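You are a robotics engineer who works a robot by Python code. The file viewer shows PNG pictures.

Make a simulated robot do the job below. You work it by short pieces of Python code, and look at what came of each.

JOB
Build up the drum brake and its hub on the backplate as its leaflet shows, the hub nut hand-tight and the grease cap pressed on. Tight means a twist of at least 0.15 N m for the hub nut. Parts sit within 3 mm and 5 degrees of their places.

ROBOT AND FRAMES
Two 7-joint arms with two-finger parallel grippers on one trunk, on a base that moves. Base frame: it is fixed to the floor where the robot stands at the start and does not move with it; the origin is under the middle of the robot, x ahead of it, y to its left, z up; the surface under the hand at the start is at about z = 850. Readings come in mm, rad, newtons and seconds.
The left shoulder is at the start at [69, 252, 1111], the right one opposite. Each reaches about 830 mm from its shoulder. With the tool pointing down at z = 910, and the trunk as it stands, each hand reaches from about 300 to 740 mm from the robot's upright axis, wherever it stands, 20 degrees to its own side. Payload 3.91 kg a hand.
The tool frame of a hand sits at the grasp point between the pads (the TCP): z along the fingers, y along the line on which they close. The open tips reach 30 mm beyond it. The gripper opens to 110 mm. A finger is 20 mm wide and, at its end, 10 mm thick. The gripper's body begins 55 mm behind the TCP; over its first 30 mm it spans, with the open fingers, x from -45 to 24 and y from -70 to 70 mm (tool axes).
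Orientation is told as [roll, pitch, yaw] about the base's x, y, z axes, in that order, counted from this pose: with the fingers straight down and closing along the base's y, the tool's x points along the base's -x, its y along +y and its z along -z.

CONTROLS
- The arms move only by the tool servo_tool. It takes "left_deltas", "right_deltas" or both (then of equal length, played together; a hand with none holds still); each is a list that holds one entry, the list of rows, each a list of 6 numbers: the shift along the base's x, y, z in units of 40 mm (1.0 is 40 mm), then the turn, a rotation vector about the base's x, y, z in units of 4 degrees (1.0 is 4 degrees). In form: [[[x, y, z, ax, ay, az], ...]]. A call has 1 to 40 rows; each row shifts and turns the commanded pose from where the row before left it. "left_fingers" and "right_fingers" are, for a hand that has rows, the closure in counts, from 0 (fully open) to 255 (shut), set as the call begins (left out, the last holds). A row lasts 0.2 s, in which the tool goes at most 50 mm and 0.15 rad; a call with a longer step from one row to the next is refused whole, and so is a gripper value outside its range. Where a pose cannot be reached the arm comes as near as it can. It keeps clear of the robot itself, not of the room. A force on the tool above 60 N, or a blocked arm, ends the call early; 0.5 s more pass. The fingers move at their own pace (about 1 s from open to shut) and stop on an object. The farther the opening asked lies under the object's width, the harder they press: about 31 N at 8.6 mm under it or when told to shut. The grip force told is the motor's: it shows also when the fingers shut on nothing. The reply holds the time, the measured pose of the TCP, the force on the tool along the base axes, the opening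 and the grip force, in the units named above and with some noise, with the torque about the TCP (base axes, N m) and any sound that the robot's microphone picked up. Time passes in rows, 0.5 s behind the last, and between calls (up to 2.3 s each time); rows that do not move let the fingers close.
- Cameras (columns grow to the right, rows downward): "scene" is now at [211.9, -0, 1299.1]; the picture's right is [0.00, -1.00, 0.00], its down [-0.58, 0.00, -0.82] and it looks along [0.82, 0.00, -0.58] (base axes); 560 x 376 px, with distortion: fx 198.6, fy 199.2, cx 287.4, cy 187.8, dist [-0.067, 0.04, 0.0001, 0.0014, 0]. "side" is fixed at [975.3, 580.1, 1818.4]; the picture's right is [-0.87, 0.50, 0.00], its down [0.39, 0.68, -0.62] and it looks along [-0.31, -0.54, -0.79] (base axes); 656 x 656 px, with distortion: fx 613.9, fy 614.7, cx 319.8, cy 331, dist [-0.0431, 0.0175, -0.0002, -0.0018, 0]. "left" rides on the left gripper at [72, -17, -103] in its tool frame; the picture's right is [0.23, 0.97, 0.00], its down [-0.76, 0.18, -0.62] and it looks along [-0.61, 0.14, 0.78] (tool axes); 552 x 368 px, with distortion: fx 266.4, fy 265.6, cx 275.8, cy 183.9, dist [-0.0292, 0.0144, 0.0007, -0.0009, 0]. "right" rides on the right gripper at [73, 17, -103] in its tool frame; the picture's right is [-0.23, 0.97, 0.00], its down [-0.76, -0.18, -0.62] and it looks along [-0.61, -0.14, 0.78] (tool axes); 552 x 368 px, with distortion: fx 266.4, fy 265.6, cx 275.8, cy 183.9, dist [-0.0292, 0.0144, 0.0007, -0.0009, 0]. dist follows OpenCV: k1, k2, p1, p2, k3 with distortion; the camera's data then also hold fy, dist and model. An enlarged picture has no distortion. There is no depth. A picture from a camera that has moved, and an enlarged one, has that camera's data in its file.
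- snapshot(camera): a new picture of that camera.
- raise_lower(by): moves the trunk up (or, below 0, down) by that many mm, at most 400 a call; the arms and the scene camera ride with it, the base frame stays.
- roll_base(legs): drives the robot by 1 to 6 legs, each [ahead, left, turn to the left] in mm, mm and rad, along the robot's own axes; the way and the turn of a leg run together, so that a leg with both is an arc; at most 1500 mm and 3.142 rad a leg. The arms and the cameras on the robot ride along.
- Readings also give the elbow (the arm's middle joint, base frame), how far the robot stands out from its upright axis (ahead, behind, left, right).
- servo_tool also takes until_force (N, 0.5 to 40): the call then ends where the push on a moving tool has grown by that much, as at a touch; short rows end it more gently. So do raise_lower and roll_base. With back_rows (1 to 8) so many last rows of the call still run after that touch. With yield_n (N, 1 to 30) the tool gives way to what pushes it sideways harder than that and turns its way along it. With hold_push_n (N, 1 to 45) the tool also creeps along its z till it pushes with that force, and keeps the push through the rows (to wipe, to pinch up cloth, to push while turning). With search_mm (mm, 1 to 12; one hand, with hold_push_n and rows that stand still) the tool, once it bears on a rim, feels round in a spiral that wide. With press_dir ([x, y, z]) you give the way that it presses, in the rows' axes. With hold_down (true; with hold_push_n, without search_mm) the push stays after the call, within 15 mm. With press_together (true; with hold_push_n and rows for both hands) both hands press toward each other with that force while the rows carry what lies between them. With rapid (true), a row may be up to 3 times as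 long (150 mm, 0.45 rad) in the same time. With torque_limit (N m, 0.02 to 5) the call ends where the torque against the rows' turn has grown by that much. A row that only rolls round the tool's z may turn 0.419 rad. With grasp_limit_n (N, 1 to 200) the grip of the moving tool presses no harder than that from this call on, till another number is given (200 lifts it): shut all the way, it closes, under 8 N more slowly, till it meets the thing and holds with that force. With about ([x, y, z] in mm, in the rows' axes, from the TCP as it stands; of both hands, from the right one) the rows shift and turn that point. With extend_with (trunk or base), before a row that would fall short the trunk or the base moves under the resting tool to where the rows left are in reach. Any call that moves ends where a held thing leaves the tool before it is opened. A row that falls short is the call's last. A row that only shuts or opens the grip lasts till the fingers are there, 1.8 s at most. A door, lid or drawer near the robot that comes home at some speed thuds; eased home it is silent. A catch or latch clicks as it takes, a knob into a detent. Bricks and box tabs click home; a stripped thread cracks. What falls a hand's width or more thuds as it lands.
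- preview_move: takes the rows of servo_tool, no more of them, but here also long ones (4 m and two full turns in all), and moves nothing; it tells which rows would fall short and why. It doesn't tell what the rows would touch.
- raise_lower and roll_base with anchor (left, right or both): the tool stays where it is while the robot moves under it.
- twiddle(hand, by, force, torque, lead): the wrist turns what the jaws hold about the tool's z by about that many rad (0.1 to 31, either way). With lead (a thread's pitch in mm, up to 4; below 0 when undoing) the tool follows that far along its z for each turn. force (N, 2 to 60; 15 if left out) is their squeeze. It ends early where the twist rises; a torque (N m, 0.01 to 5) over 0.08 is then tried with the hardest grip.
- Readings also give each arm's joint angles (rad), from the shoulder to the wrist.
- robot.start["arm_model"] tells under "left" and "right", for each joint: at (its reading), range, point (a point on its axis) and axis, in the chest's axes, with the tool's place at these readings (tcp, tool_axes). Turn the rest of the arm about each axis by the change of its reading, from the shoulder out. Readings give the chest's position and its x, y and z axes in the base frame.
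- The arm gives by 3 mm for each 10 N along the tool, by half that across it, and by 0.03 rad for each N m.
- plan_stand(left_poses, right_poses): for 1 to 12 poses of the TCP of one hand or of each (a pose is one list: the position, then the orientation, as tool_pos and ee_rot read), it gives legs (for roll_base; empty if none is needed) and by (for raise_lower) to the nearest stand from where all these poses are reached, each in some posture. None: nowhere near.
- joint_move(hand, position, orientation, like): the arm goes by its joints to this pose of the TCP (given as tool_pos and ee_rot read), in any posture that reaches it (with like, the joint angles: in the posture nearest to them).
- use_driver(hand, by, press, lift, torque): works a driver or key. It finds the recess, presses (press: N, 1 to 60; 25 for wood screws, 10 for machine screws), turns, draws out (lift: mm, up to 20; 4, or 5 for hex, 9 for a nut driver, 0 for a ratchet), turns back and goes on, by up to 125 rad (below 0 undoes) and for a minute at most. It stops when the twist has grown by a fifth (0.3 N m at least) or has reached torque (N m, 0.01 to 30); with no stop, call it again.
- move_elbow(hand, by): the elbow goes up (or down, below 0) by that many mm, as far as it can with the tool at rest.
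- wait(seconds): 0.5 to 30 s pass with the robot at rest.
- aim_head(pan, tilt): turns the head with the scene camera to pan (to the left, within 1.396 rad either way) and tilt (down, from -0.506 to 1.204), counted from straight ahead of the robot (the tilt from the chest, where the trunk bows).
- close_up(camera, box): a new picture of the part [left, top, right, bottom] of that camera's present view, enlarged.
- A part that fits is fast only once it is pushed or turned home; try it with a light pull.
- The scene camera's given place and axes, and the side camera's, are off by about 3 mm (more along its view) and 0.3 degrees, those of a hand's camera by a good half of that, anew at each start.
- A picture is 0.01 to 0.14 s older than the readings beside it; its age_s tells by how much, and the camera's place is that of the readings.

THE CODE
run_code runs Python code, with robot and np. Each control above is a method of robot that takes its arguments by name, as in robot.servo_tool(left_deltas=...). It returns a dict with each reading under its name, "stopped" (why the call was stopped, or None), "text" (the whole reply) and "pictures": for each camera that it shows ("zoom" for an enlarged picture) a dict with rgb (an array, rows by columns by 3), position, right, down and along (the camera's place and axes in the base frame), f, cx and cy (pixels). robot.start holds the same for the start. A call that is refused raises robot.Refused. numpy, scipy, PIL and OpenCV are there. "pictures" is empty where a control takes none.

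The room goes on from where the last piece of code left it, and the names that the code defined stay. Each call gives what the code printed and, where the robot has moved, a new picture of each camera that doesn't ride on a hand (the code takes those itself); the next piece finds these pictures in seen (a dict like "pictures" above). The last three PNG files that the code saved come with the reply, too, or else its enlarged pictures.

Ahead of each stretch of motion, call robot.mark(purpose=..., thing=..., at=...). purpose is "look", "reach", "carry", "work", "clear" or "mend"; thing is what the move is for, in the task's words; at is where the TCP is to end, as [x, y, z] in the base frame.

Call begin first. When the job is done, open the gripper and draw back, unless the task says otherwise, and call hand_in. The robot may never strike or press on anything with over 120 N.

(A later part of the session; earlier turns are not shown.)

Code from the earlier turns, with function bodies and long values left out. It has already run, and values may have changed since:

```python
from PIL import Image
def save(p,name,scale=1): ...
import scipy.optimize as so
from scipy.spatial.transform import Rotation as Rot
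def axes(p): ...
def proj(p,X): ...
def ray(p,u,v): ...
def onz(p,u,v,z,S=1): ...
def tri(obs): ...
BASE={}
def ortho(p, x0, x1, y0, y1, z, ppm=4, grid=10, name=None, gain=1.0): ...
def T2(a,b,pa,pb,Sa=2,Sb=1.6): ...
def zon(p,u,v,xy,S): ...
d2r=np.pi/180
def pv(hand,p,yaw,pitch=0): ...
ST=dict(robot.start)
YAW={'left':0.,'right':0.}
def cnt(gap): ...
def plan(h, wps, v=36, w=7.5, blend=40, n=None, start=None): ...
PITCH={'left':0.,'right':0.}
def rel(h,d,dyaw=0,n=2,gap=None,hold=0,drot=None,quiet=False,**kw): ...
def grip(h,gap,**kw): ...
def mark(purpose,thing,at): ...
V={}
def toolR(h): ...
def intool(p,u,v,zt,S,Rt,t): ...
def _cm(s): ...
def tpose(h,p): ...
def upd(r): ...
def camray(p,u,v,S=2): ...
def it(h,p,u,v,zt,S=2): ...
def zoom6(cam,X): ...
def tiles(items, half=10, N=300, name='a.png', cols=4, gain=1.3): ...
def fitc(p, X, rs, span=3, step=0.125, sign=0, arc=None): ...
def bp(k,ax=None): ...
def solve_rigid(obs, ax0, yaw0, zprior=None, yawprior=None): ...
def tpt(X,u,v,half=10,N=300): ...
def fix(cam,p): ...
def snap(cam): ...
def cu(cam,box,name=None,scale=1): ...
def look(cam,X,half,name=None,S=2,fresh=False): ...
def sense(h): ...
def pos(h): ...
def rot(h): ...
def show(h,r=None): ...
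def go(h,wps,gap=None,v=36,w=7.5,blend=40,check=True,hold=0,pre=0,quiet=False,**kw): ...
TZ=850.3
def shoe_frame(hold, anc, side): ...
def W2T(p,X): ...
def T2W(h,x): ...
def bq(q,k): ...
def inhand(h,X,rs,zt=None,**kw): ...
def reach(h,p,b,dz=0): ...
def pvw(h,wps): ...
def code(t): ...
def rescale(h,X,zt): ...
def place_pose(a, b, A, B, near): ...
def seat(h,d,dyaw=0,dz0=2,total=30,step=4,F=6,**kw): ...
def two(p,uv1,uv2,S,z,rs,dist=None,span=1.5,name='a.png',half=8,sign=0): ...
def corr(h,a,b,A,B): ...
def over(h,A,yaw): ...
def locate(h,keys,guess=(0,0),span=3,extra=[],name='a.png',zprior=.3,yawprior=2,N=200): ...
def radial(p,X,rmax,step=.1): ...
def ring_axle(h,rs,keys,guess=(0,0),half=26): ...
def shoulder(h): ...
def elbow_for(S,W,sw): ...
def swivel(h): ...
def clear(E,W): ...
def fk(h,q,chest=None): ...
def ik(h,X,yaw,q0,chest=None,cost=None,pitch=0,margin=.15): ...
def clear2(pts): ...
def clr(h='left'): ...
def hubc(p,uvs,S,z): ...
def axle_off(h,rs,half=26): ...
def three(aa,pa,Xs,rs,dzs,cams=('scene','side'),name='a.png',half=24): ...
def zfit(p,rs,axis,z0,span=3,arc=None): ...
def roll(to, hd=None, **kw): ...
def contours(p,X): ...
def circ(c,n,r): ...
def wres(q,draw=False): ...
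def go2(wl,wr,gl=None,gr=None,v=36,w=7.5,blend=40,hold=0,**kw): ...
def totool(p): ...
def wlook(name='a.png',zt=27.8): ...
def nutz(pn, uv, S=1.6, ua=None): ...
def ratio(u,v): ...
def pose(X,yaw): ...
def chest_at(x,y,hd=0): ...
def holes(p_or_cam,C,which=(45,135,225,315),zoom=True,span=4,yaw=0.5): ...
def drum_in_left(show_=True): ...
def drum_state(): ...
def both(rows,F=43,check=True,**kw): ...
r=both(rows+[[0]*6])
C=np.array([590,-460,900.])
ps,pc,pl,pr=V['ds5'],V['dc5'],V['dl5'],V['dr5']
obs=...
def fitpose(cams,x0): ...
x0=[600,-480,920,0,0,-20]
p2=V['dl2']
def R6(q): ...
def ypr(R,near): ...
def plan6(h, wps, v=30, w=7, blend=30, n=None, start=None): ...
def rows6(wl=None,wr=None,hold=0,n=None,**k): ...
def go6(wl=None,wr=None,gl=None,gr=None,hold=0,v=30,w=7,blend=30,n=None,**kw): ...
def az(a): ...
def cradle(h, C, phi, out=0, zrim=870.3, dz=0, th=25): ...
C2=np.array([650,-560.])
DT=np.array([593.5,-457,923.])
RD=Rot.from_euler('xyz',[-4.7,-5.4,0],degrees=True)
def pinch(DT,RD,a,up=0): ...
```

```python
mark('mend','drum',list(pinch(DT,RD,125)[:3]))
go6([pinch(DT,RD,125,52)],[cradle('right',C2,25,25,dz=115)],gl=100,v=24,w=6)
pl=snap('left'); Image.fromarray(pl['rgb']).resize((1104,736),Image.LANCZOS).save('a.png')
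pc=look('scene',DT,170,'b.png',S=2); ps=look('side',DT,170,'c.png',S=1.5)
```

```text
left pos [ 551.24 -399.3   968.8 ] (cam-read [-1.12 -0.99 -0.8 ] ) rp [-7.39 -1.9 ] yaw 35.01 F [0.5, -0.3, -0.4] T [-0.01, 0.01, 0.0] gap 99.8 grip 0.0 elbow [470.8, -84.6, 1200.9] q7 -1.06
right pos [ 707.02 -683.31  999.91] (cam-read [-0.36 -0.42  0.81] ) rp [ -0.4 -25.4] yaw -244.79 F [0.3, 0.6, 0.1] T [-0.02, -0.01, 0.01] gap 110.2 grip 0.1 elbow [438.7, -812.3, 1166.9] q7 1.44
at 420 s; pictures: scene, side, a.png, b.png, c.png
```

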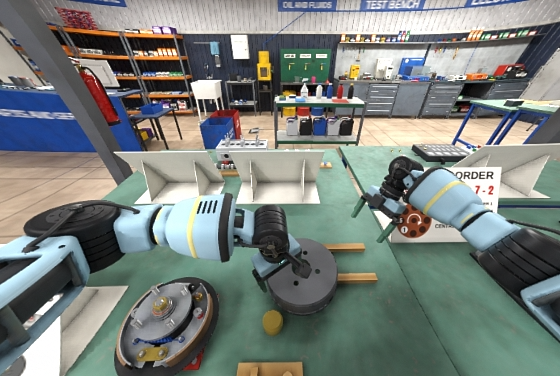

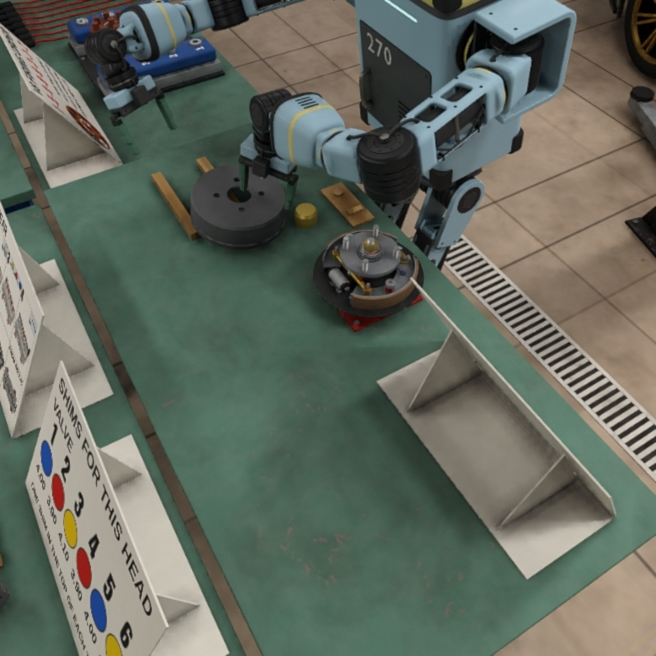

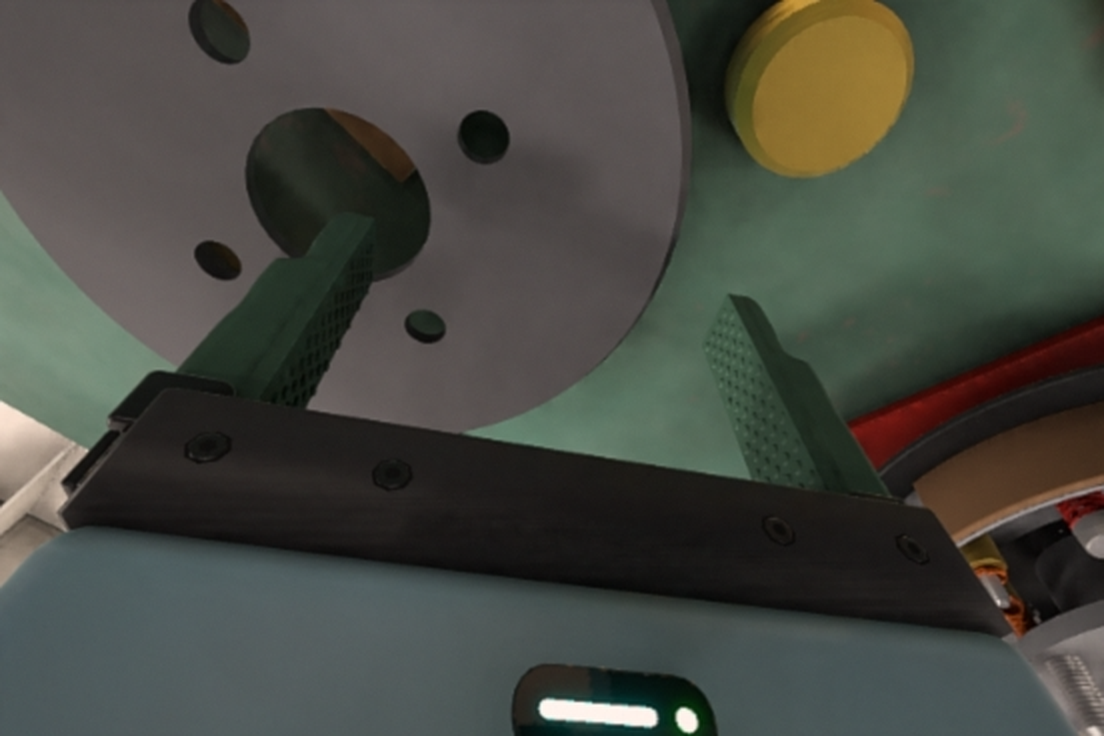

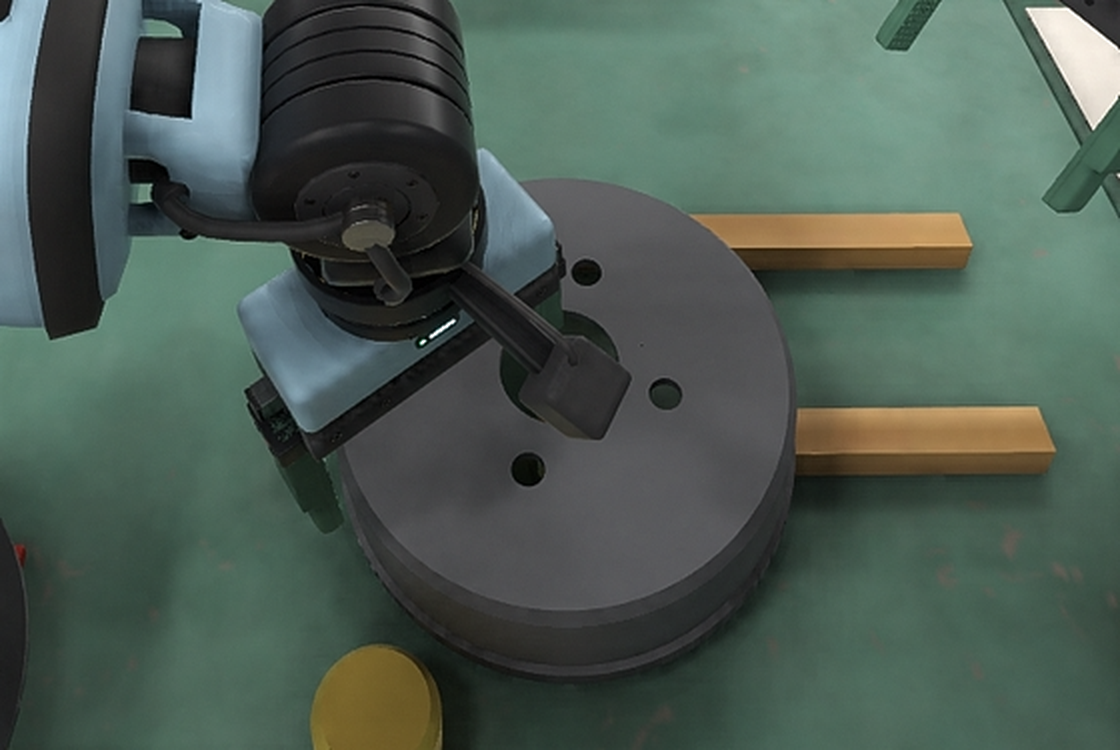

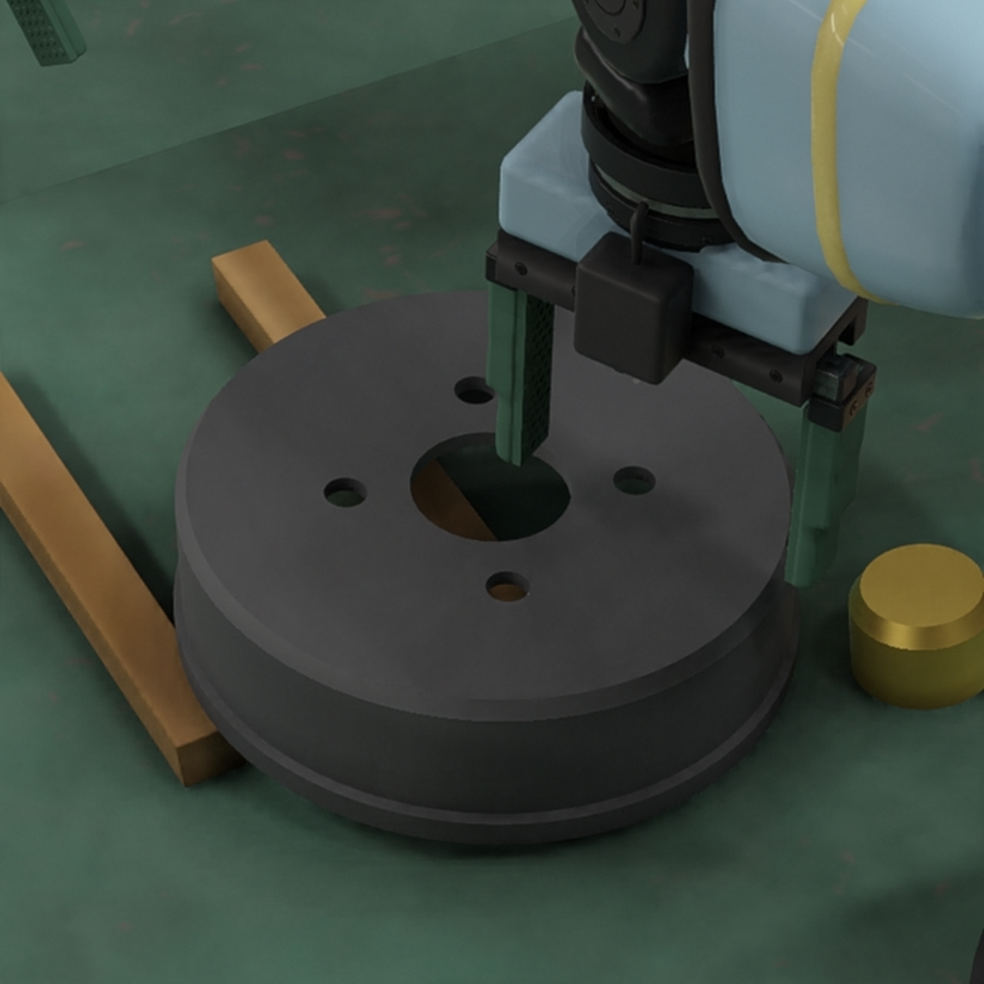

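```python
obs={'A':[(pl,218,260,2)],'B':[(pl,425,326,2)],'C':[(pl,483,136,2)],'D':[(pl,219,30,2)]}
x,e=fitpose([pl],[593,-457,923,-4.7,-5.4,-19]); print(x,e)
V['cap2']=look('left',[465,-383,880],45)
DT=(DT+x[:3])/2; RD=Rot.from_euler('xyz',[(x[3]-4.7)/2,(x[4]-5.4)/2,0],degrees=True); print(DT,pinch(DT,RD,125))
go6([pinch(DT,RD,125,-2)],v=16,until_force=8)
snap('left'); print('drum centre in tool',W2T(BASE['left'],DT))
r=grip('left',0,grasp_limit_n=200,hold=1)
pl=snap('left'); Image.fromarray(pl['rgb']).resize((1104,736),Image.LANCZOS).save('a.png'); V['dl6']=pl
ps=look('side',DT,170,'c.png',S=1.5)
```

```text
[ 593.84 -460.07  923.16   -4.78   -4.89  -18.59] 0.05020306967437274
[ 593.67 -458.54  923.08] (np.float64(556.1966665791728), np.float64(-404.4122460553238), np.float64(915.2025409950228), np.float64(34.87660883035912), np.float64(-1.5027096366184078), np.float64(-6.827806938970268))
left pos [ 554.97 -403.13  911.41] (cam-read [ 0.75 -0.26 -0.78] ) rp [-6.9  -1.43] yaw 34.63 F [-0.3, -0.3, 0.3] T [0.0, 0.0, -0.02] gap 99.8 grip 0.0 elbow [463.6, -96.3, 1171.5] q7 -1.10
drum centre in tool [ -0.32 -68.22  -3.87]
left pos [ 555.62 -402.6   911.6 ] (cam-read [1.25 0.2  0.  ] ) rp [-6.79 -1.33] yaw 34.96 F [0.2, -0.4, 0.2] T [0.02, 0.04, 0.03] gap 81.3 grip 31.1 elbow [463.6, -96.3, 1171.5] q7 -1.09
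   {'left_mean force': [0.13, 0.22, 0.37]}
at 424 s; pictures: scene, side, a.png, c.png
```

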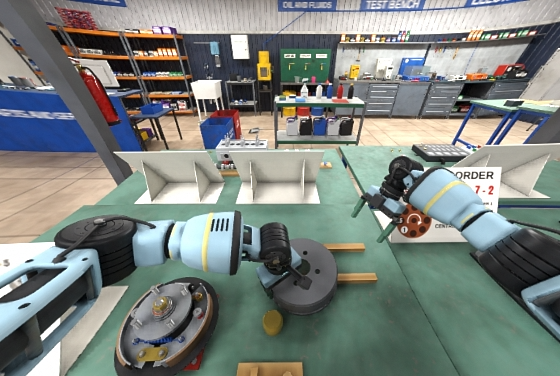

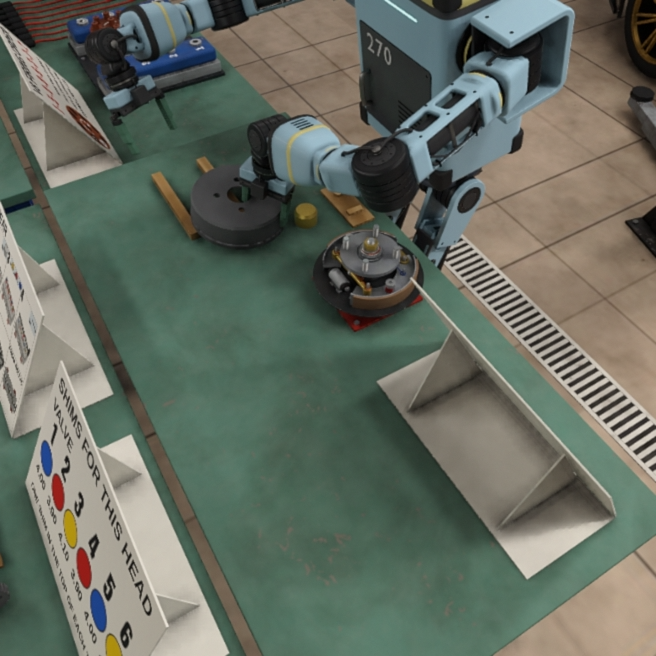

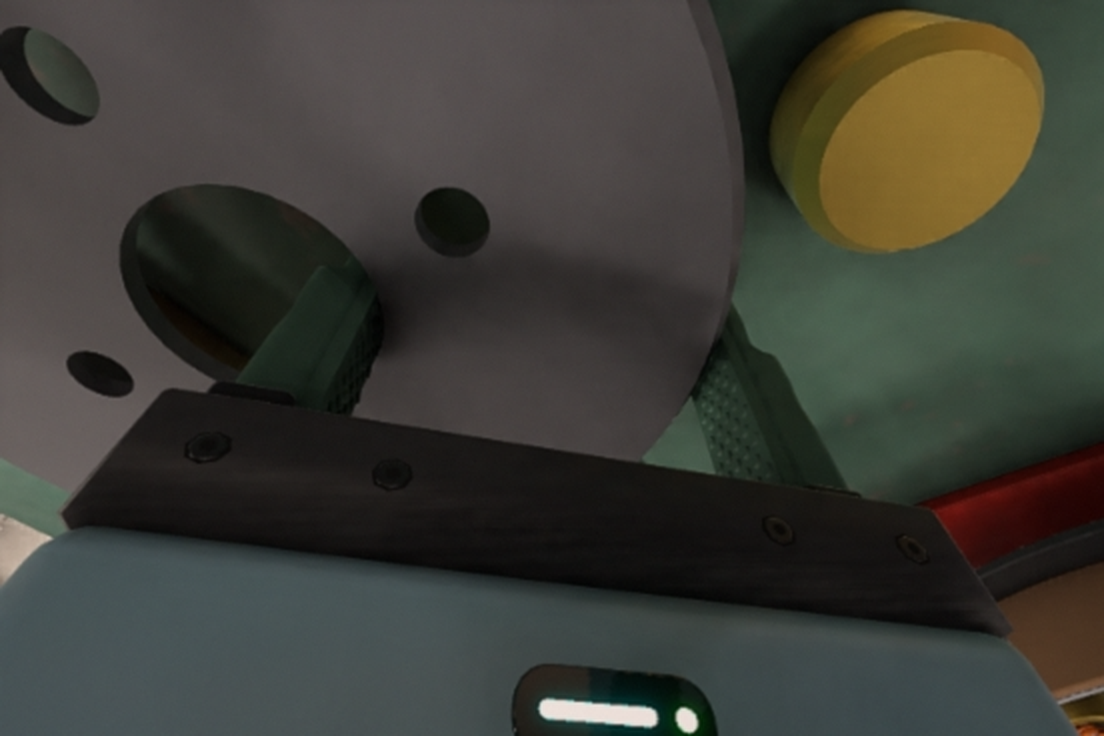

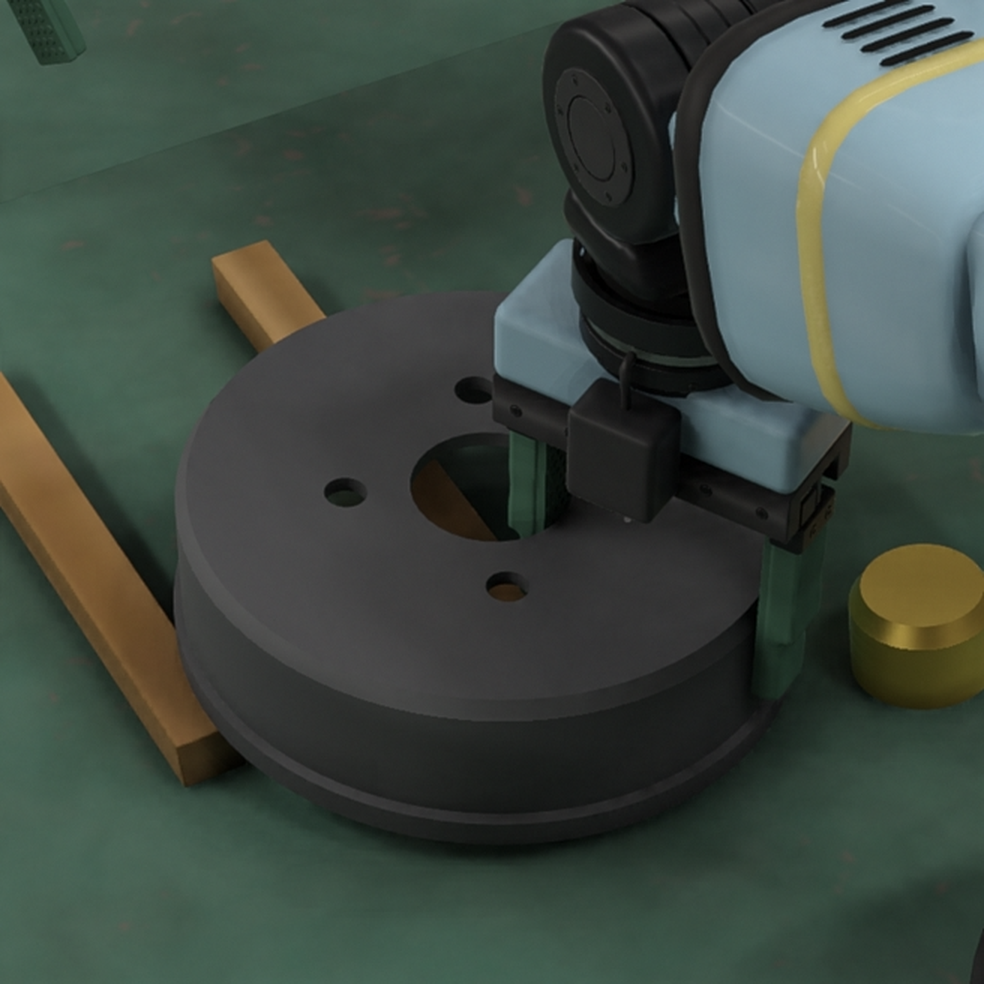

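```python
Pv=np.array([649,-512,870.3]); rv=(RD.inv()).as_rotvec(); Rrel=Rot.from_rotvec(rv*(1+1.0*d2r/np.linalg.norm(rv)))
X1=Pv+Rrel.apply(pos('left')-Pv)+[0,0,7]; e1=ypr(Rrel*rot('left'),35); print(X1,e1)
go6([tuple(X1)+tuple(e1)],v=5,hold=2)
pl=snap('left'); Image.fromarray(pl['rgb']).resize((1104,736),Image.LANCZOS).save('a.png'); V['dl7']=pl
ps=look('side',DT,170,'c.png',S=1.5); pc=look('scene',DT,170,'b.png',S=2)
```

```text
[ 560.41 -407.82  938.05] [35.14  0.37  1.02]
left pos [ 559.67 -409.99  938.43] (cam-read [ 1.94 -0.79  0.26] ) rp [2.22 0.4 ] yaw 34.71 F [0.5, 0.3, -23.2] T [0.56, 0.46, -0.21] gap 80.7 grip 29.7 elbow [474.5, -125.5, 1186.2] q7 -1.17
   {'left_mean force': [-0.03, -0.33, -23.32]}
at 426 s; pictures: scene, side, a.png, c.png, b.png
```

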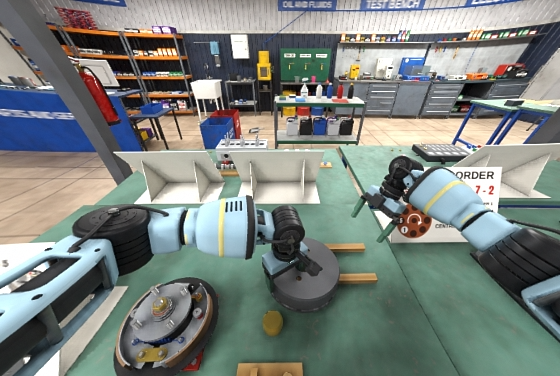

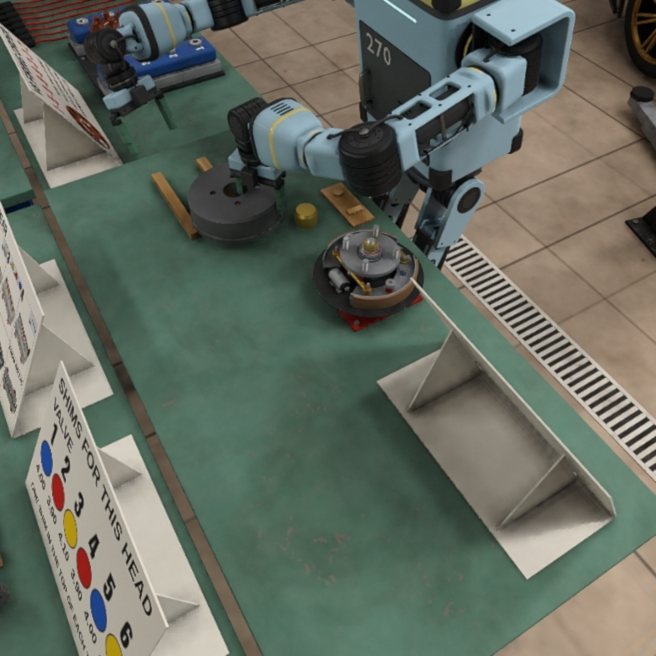

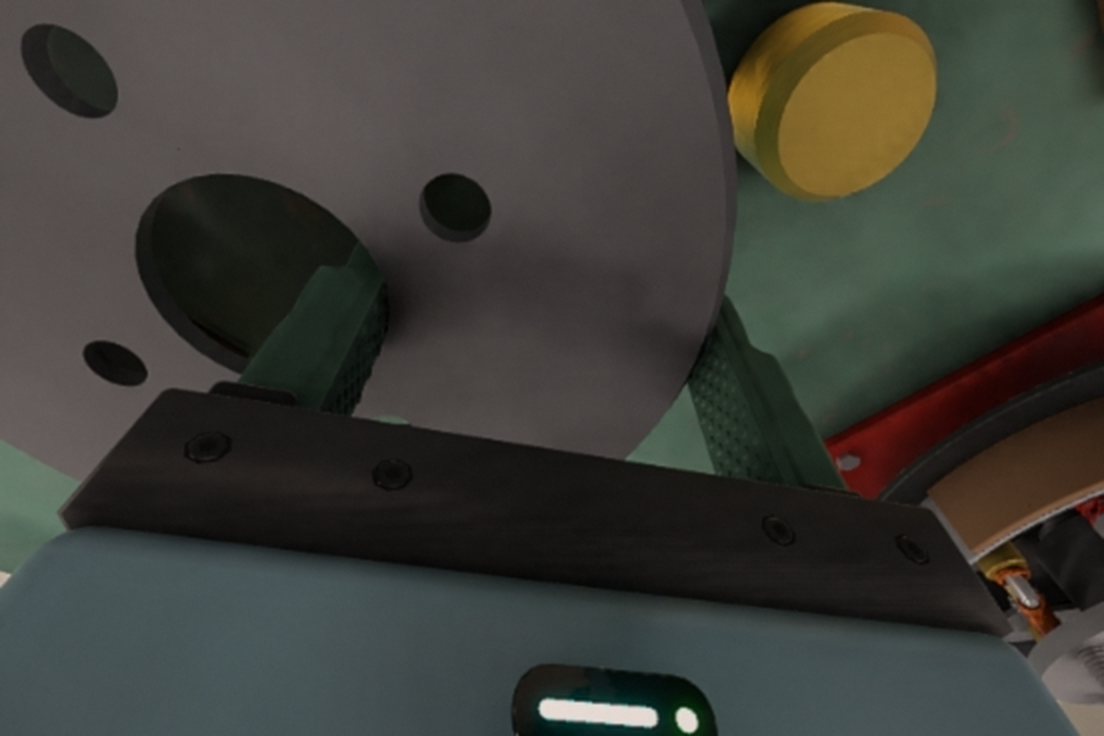

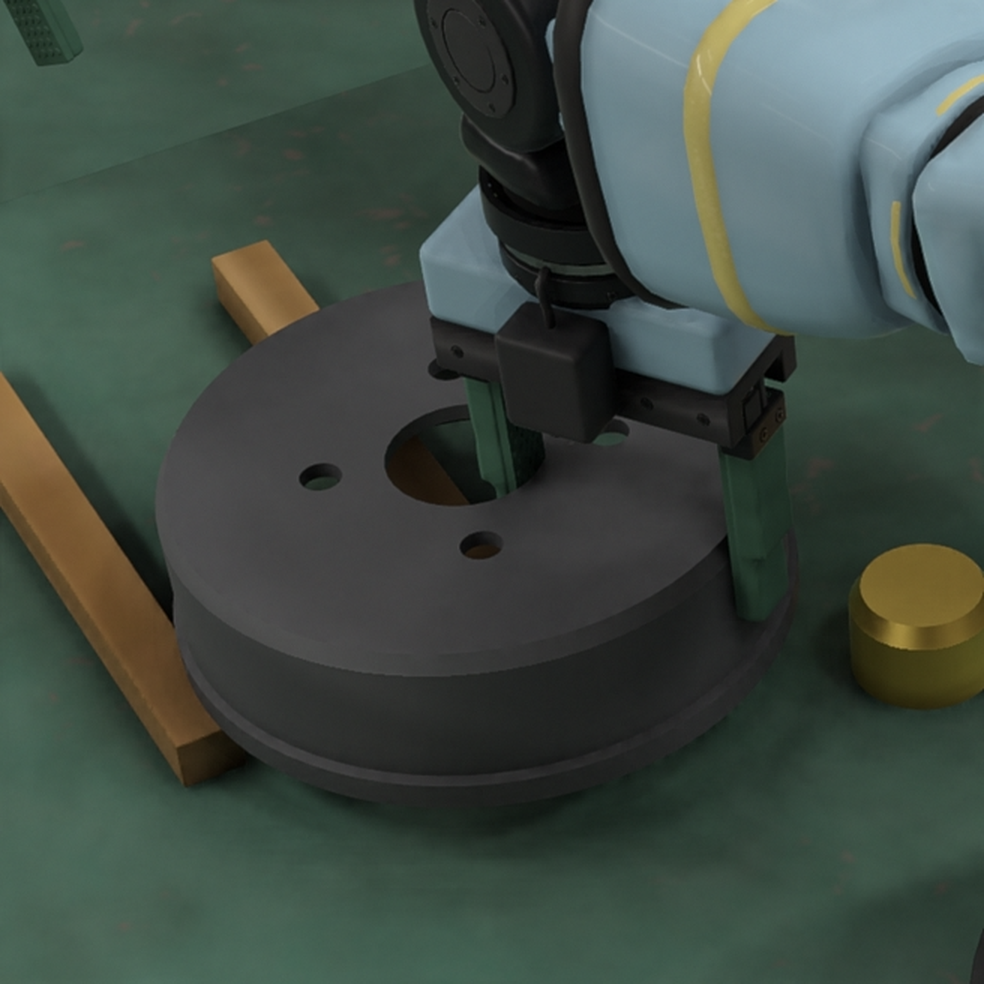

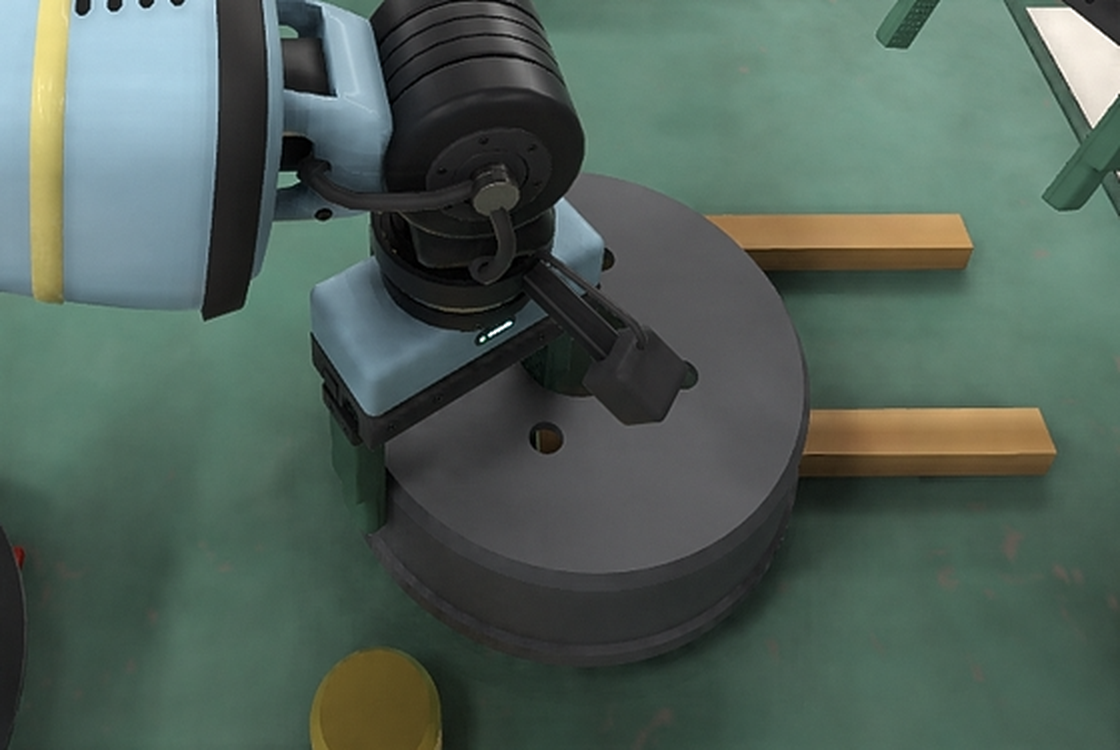

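```python
obs={'A':[(pl,115,363,2),(ps,320,477,1.5)],'B':[(ps,481,545,1.5)],'C':[(pl,455,207,2),(pc,546,438,2)],'D':[(pl,70,70,2)]}
x,e=fitpose([pl],[598,-462,932,0,0,-19]); print(x,e)
p6=V['dl6']; obs6={'A':[(p6,100,374,2)],'C':[(p6,452,222,2)],'D':[(p6,49,75,2)]}
_o=obs; obs=obs6; x6,e=fitpose([p6],[593,-457,923,-4.7,-5.4,-19]); print(x6,e); obs=_o
print('in tool before',W2T(p6,x6[:3]),'now',W2T(pl,x[:3]))
def rimz(x):
    R=Rot.from_euler('xyz',[x[3],x[4],0],degrees=True); return {a:round(float((x[:3]+R.apply(110*az(a)+[0,0,-59.7]))[2]),1) for a in range(0,360,45)}
print(rimz(x6)); print(rimz(x))
```

```text
[ 599.05 -466.    935.17    2.1     1.15  -18.29] 2.0134356531695484e-09
[ 594.28 -457.25  924.22   -4.2    -4.79  -18.63] 1.9930778509097323e-13
in tool before [ -0.1  -67.69  -4.68] now [  0.07 -67.67   0.79]
{0: 874.1, 45: 865.7, 90: 856.9, 135: 852.7, 180: 855.7, 225: 864.1, 270: 872.9, 315: 877.1}
{0: 873.3, 45: 876.8, 90: 879.6, 135: 879.9, 180: 877.7, 225: 874.2, 270: 871.5, 315: 871.1}
at 426 s; pictures: none, as the robot has not moved
```

```python
C1=x[:2]; off=pos('left')[:2]-(C1+67.7*az(124.7)[:2]); print(off)
wl=[]
for t in (.25,.5,.75,1):
    a=124.7-36*t; P_=C1+(C2-C1)*t+67.7*az(a)[:2]+off; wl.append((P_[0],P_[1],938.5,a-90,.2,3.2))
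r=go6(wl,v=8,w=2.4,hold=2,until_force=22)
pl=snap('left'); Image.fromarray(pl['rgb']).resize((1104,736),Image.LANCZOS).save('a.png'); V['dl8']=pl
ps=look('side',np.r_[C2,920],170,'c.png',S=1.5); pc=look('scene',np.r_[C2,920],170,'b.png',S=2)
```

```text
[-0.84  0.35]
left pos [ 653.19 -488.99  940.83] (cam-read [ 0.38  0.01 -0.35] ) rp [1.85 0.35] yaw -0.91 F [0.8, 5.5, -15.5] T [-0.09, 0.04, 0.07] gap 80.6 grip 28.5 elbow [462.4, -261.9, 1189.5] q7 -2.16
   {'left_mean force': [0.81, 5.41, -15.82]}
at 432 s; pictures: scene, side, a.png, c.png, b.png
```

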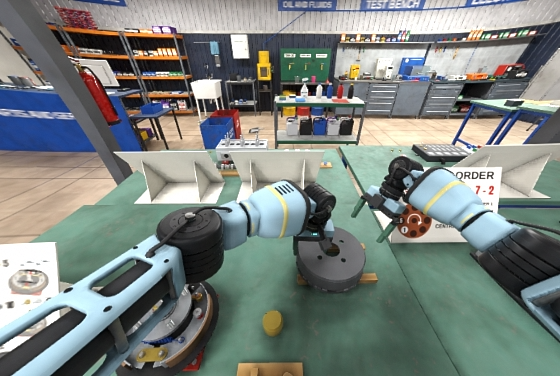

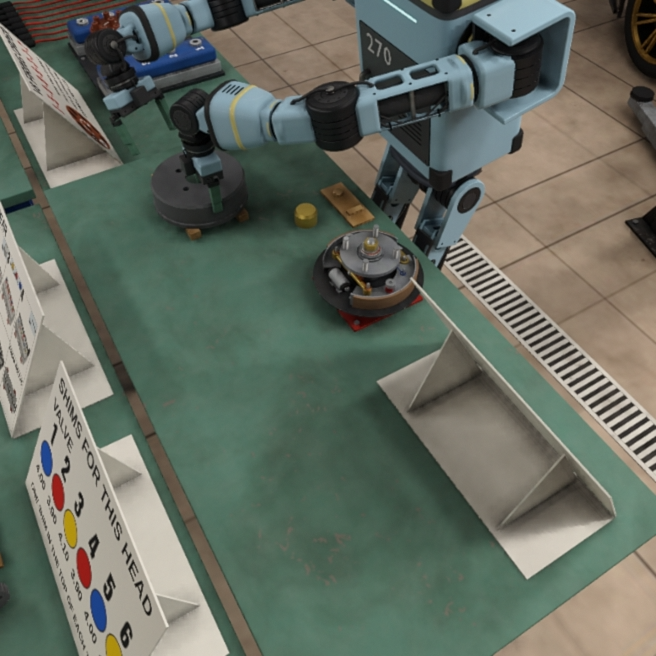

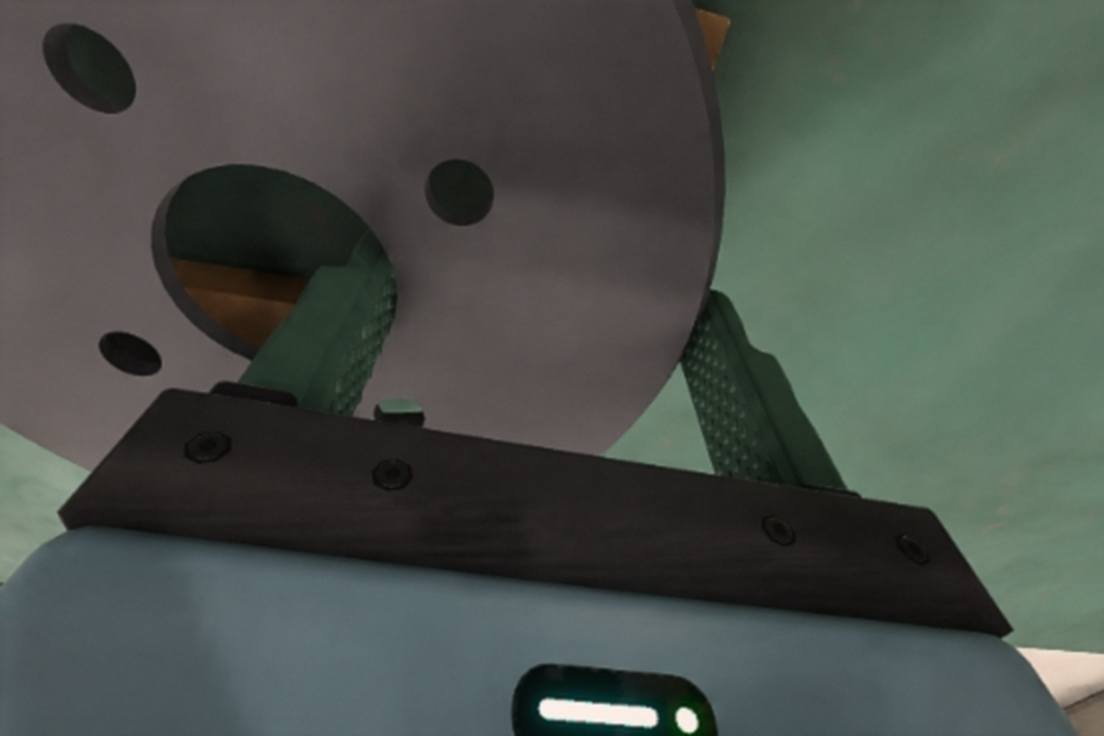

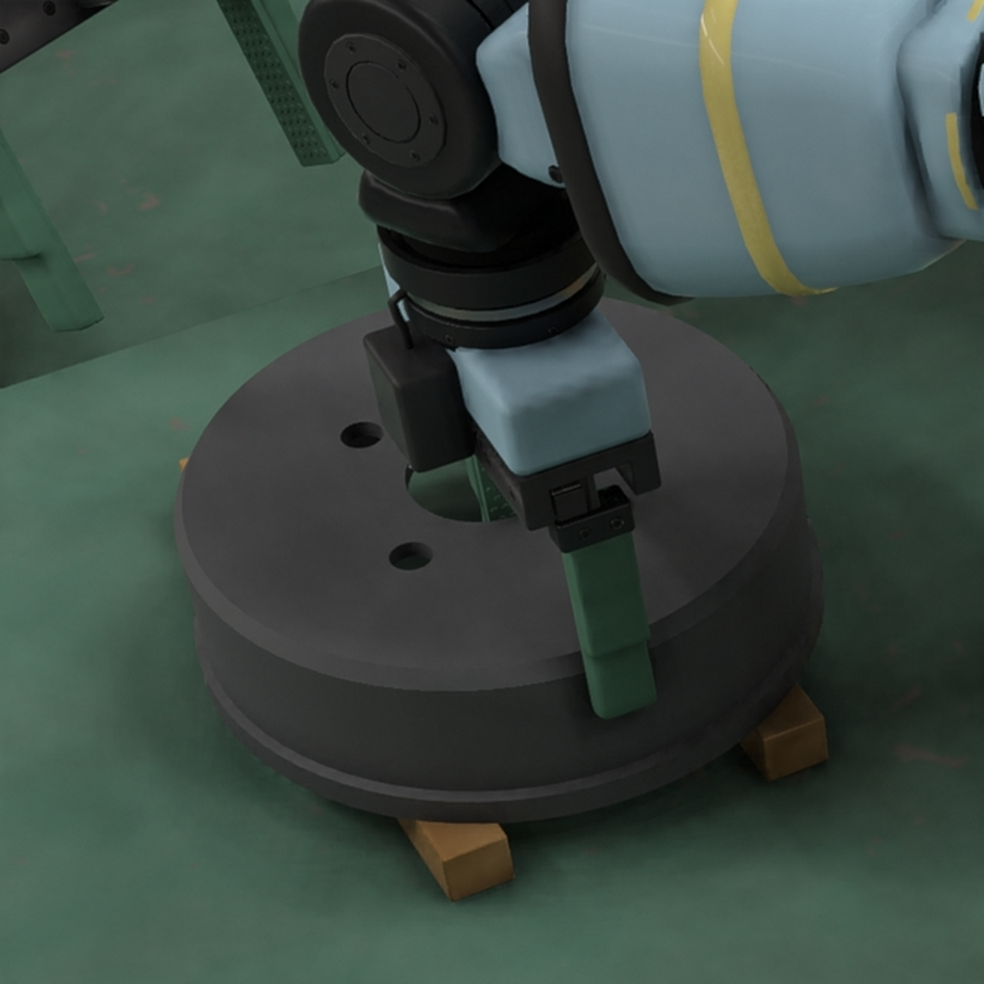

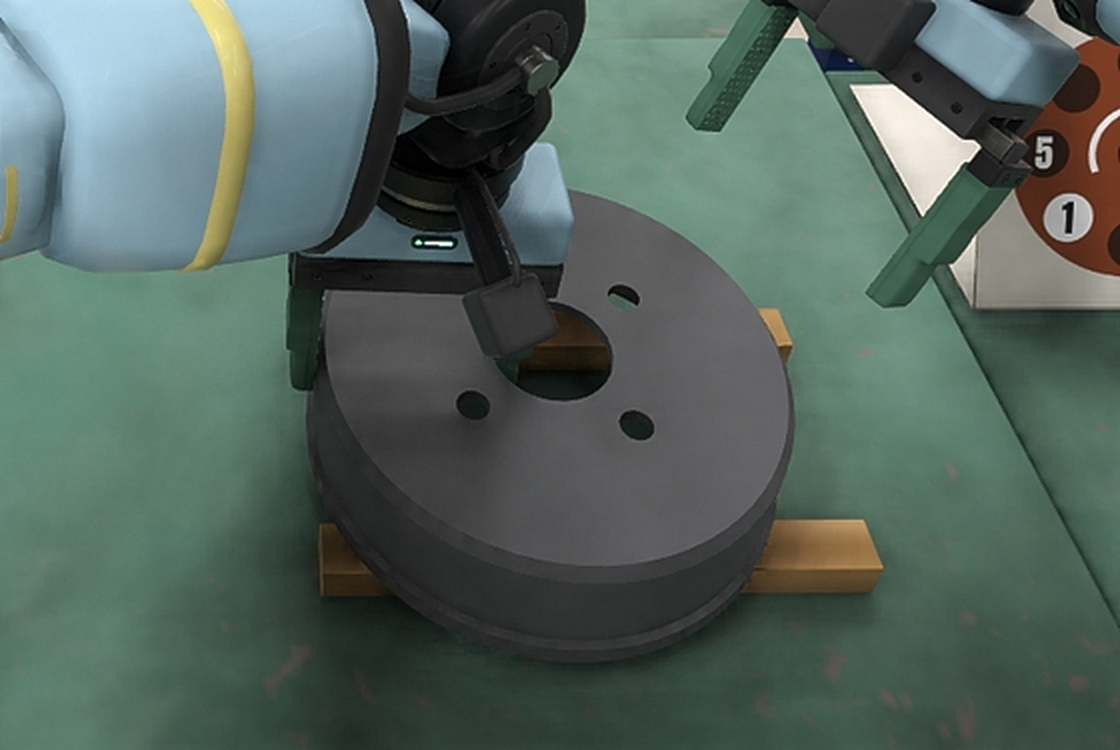

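```python
obs={'A':[(pl,130,353,2)],'C':[(pl,459,192,2)],'D':[(pl,89,68,2)]}
x,e=fitpose([pl],[650,-560,932,0,0,-54]); print(x,W2T(pl,x[:3]),rimz(x))
rows=[[0,.3/40,-1.5/40,-.3/4,0,0]]*6+[[0.]*6]*2
r=upd(robot.servo_tool(left_deltas=[rows])); show('left',r)
```

```text
[ 652.45 -556.33  930.97   -0.17    0.09  -53.3 ] [ -0.18 -67.63   7.42] {0: 871.1, 45: 870.9, 90: 871.0, 135: 871.2, 180: 871.4, 225: 871.6, 270: 871.6, 315: 871.4}
left pos [ 653.08 -488.8   940.23] (cam-read [ 0.36  0.4  -1.35] ) rp [ 1.76 -0.04] yaw -0.91 F [1.4, 4.6, 3.5] T [0.9, -0.01, 0.21] gap 80.6 grip 28.8 elbow [467.4, -259.9, 1189.7] q7 -2.16
   {'left_mean force': [1.13, 3.99, 3.51]}
at 433 s; pictures: scene, side
```

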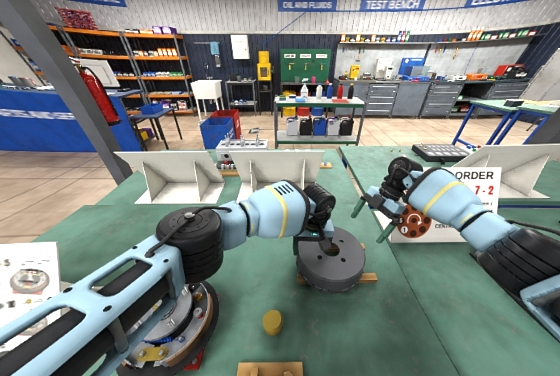

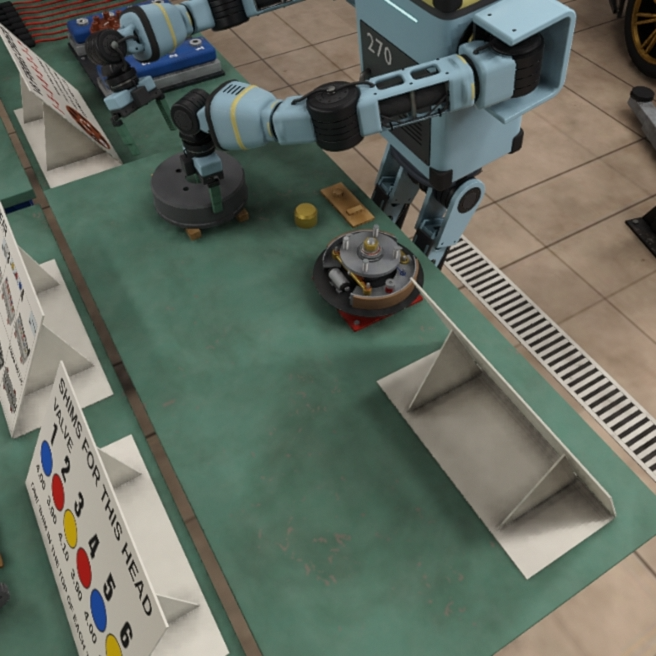

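```python
C2=np.array([652.4,-556.5]); PHI=25
grip('left',102,quiet=True); pl=snap('left')
obs={}; print(pos('left'),ST['left_contact_force'])
mark('reach','drum',list(cradle('left',C2,PHI)[:3]))
p_=pos('left')
wl=[(p_[0],p_[1]+2,990,0,0,0),(630,-452,1000,60,12,0),cradle('left',C2,PHI,26,dz=70),cradle('left',C2,PHI,14,dz=5)]
D=rows6(wl=wl,v=28,w=8,blend=25); n=len(D['left_deltas'][0]); print(n)
Rr_=plan6('right',[cradle('right',C2,PHI,24,dz=70),cradle('right',C2,PHI,14,dz=5)],n=10,blend=25)
D['right_deltas']=[[[0.]*6]*(n-10)+Rr_]
for k in D: D[k][0]+=[[0.]*6]
t=robot.preview_move(**D)['text']; print(t); assert 'every row is in reach' in t
r=upd(robot.servo_tool(**D,left_fingers=0)); show('left',r); show('right')
pl=snap('left'); pr=snap('right'); V['dl9']=pl; V['dr9']=pr
Image.fromarray(np.vstack([pl['rgb'],pr['rgb']])).resize((828,1104),Image.LANCZOS).save('a.png')
ps=look('side',np.r_[C2,900],170,'c.png',S=1.5); pc=look('scene',np.r_[C2,900],150,'b.png',S=2)
```

```text
[ 652.98 -488.79  940.78] [0.2, 0.5, 0.3]
20
every row is in reach
left pos [ 598.68 -441.62  882.22] (cam-read [ 0.16 -1.04 -1.76] ) rp [-0.66 25.1 ] yaw 114.83 F [1.5, 2.2, 7.4] T [-0.14, 0.37, -0.13] gap 109.4 grip 0.0 elbow [443.6, -89.2, 1118.1] q7 0.16
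right pos [ 707.22 -671.93  889.38] (cam-read [-0.36  1.33 -1.23] ) rp [  0.22 -25.08] yaw -245.11 F [0.3, 0.6, 0.0] T [-0.03, 0.0, 0.01] gap 110.2 grip 0.1 elbow [447.0, -766.3, 1130.8] q7 1.25
at 440 s; pictures: scene, side, a.png, c.png, b.png
```

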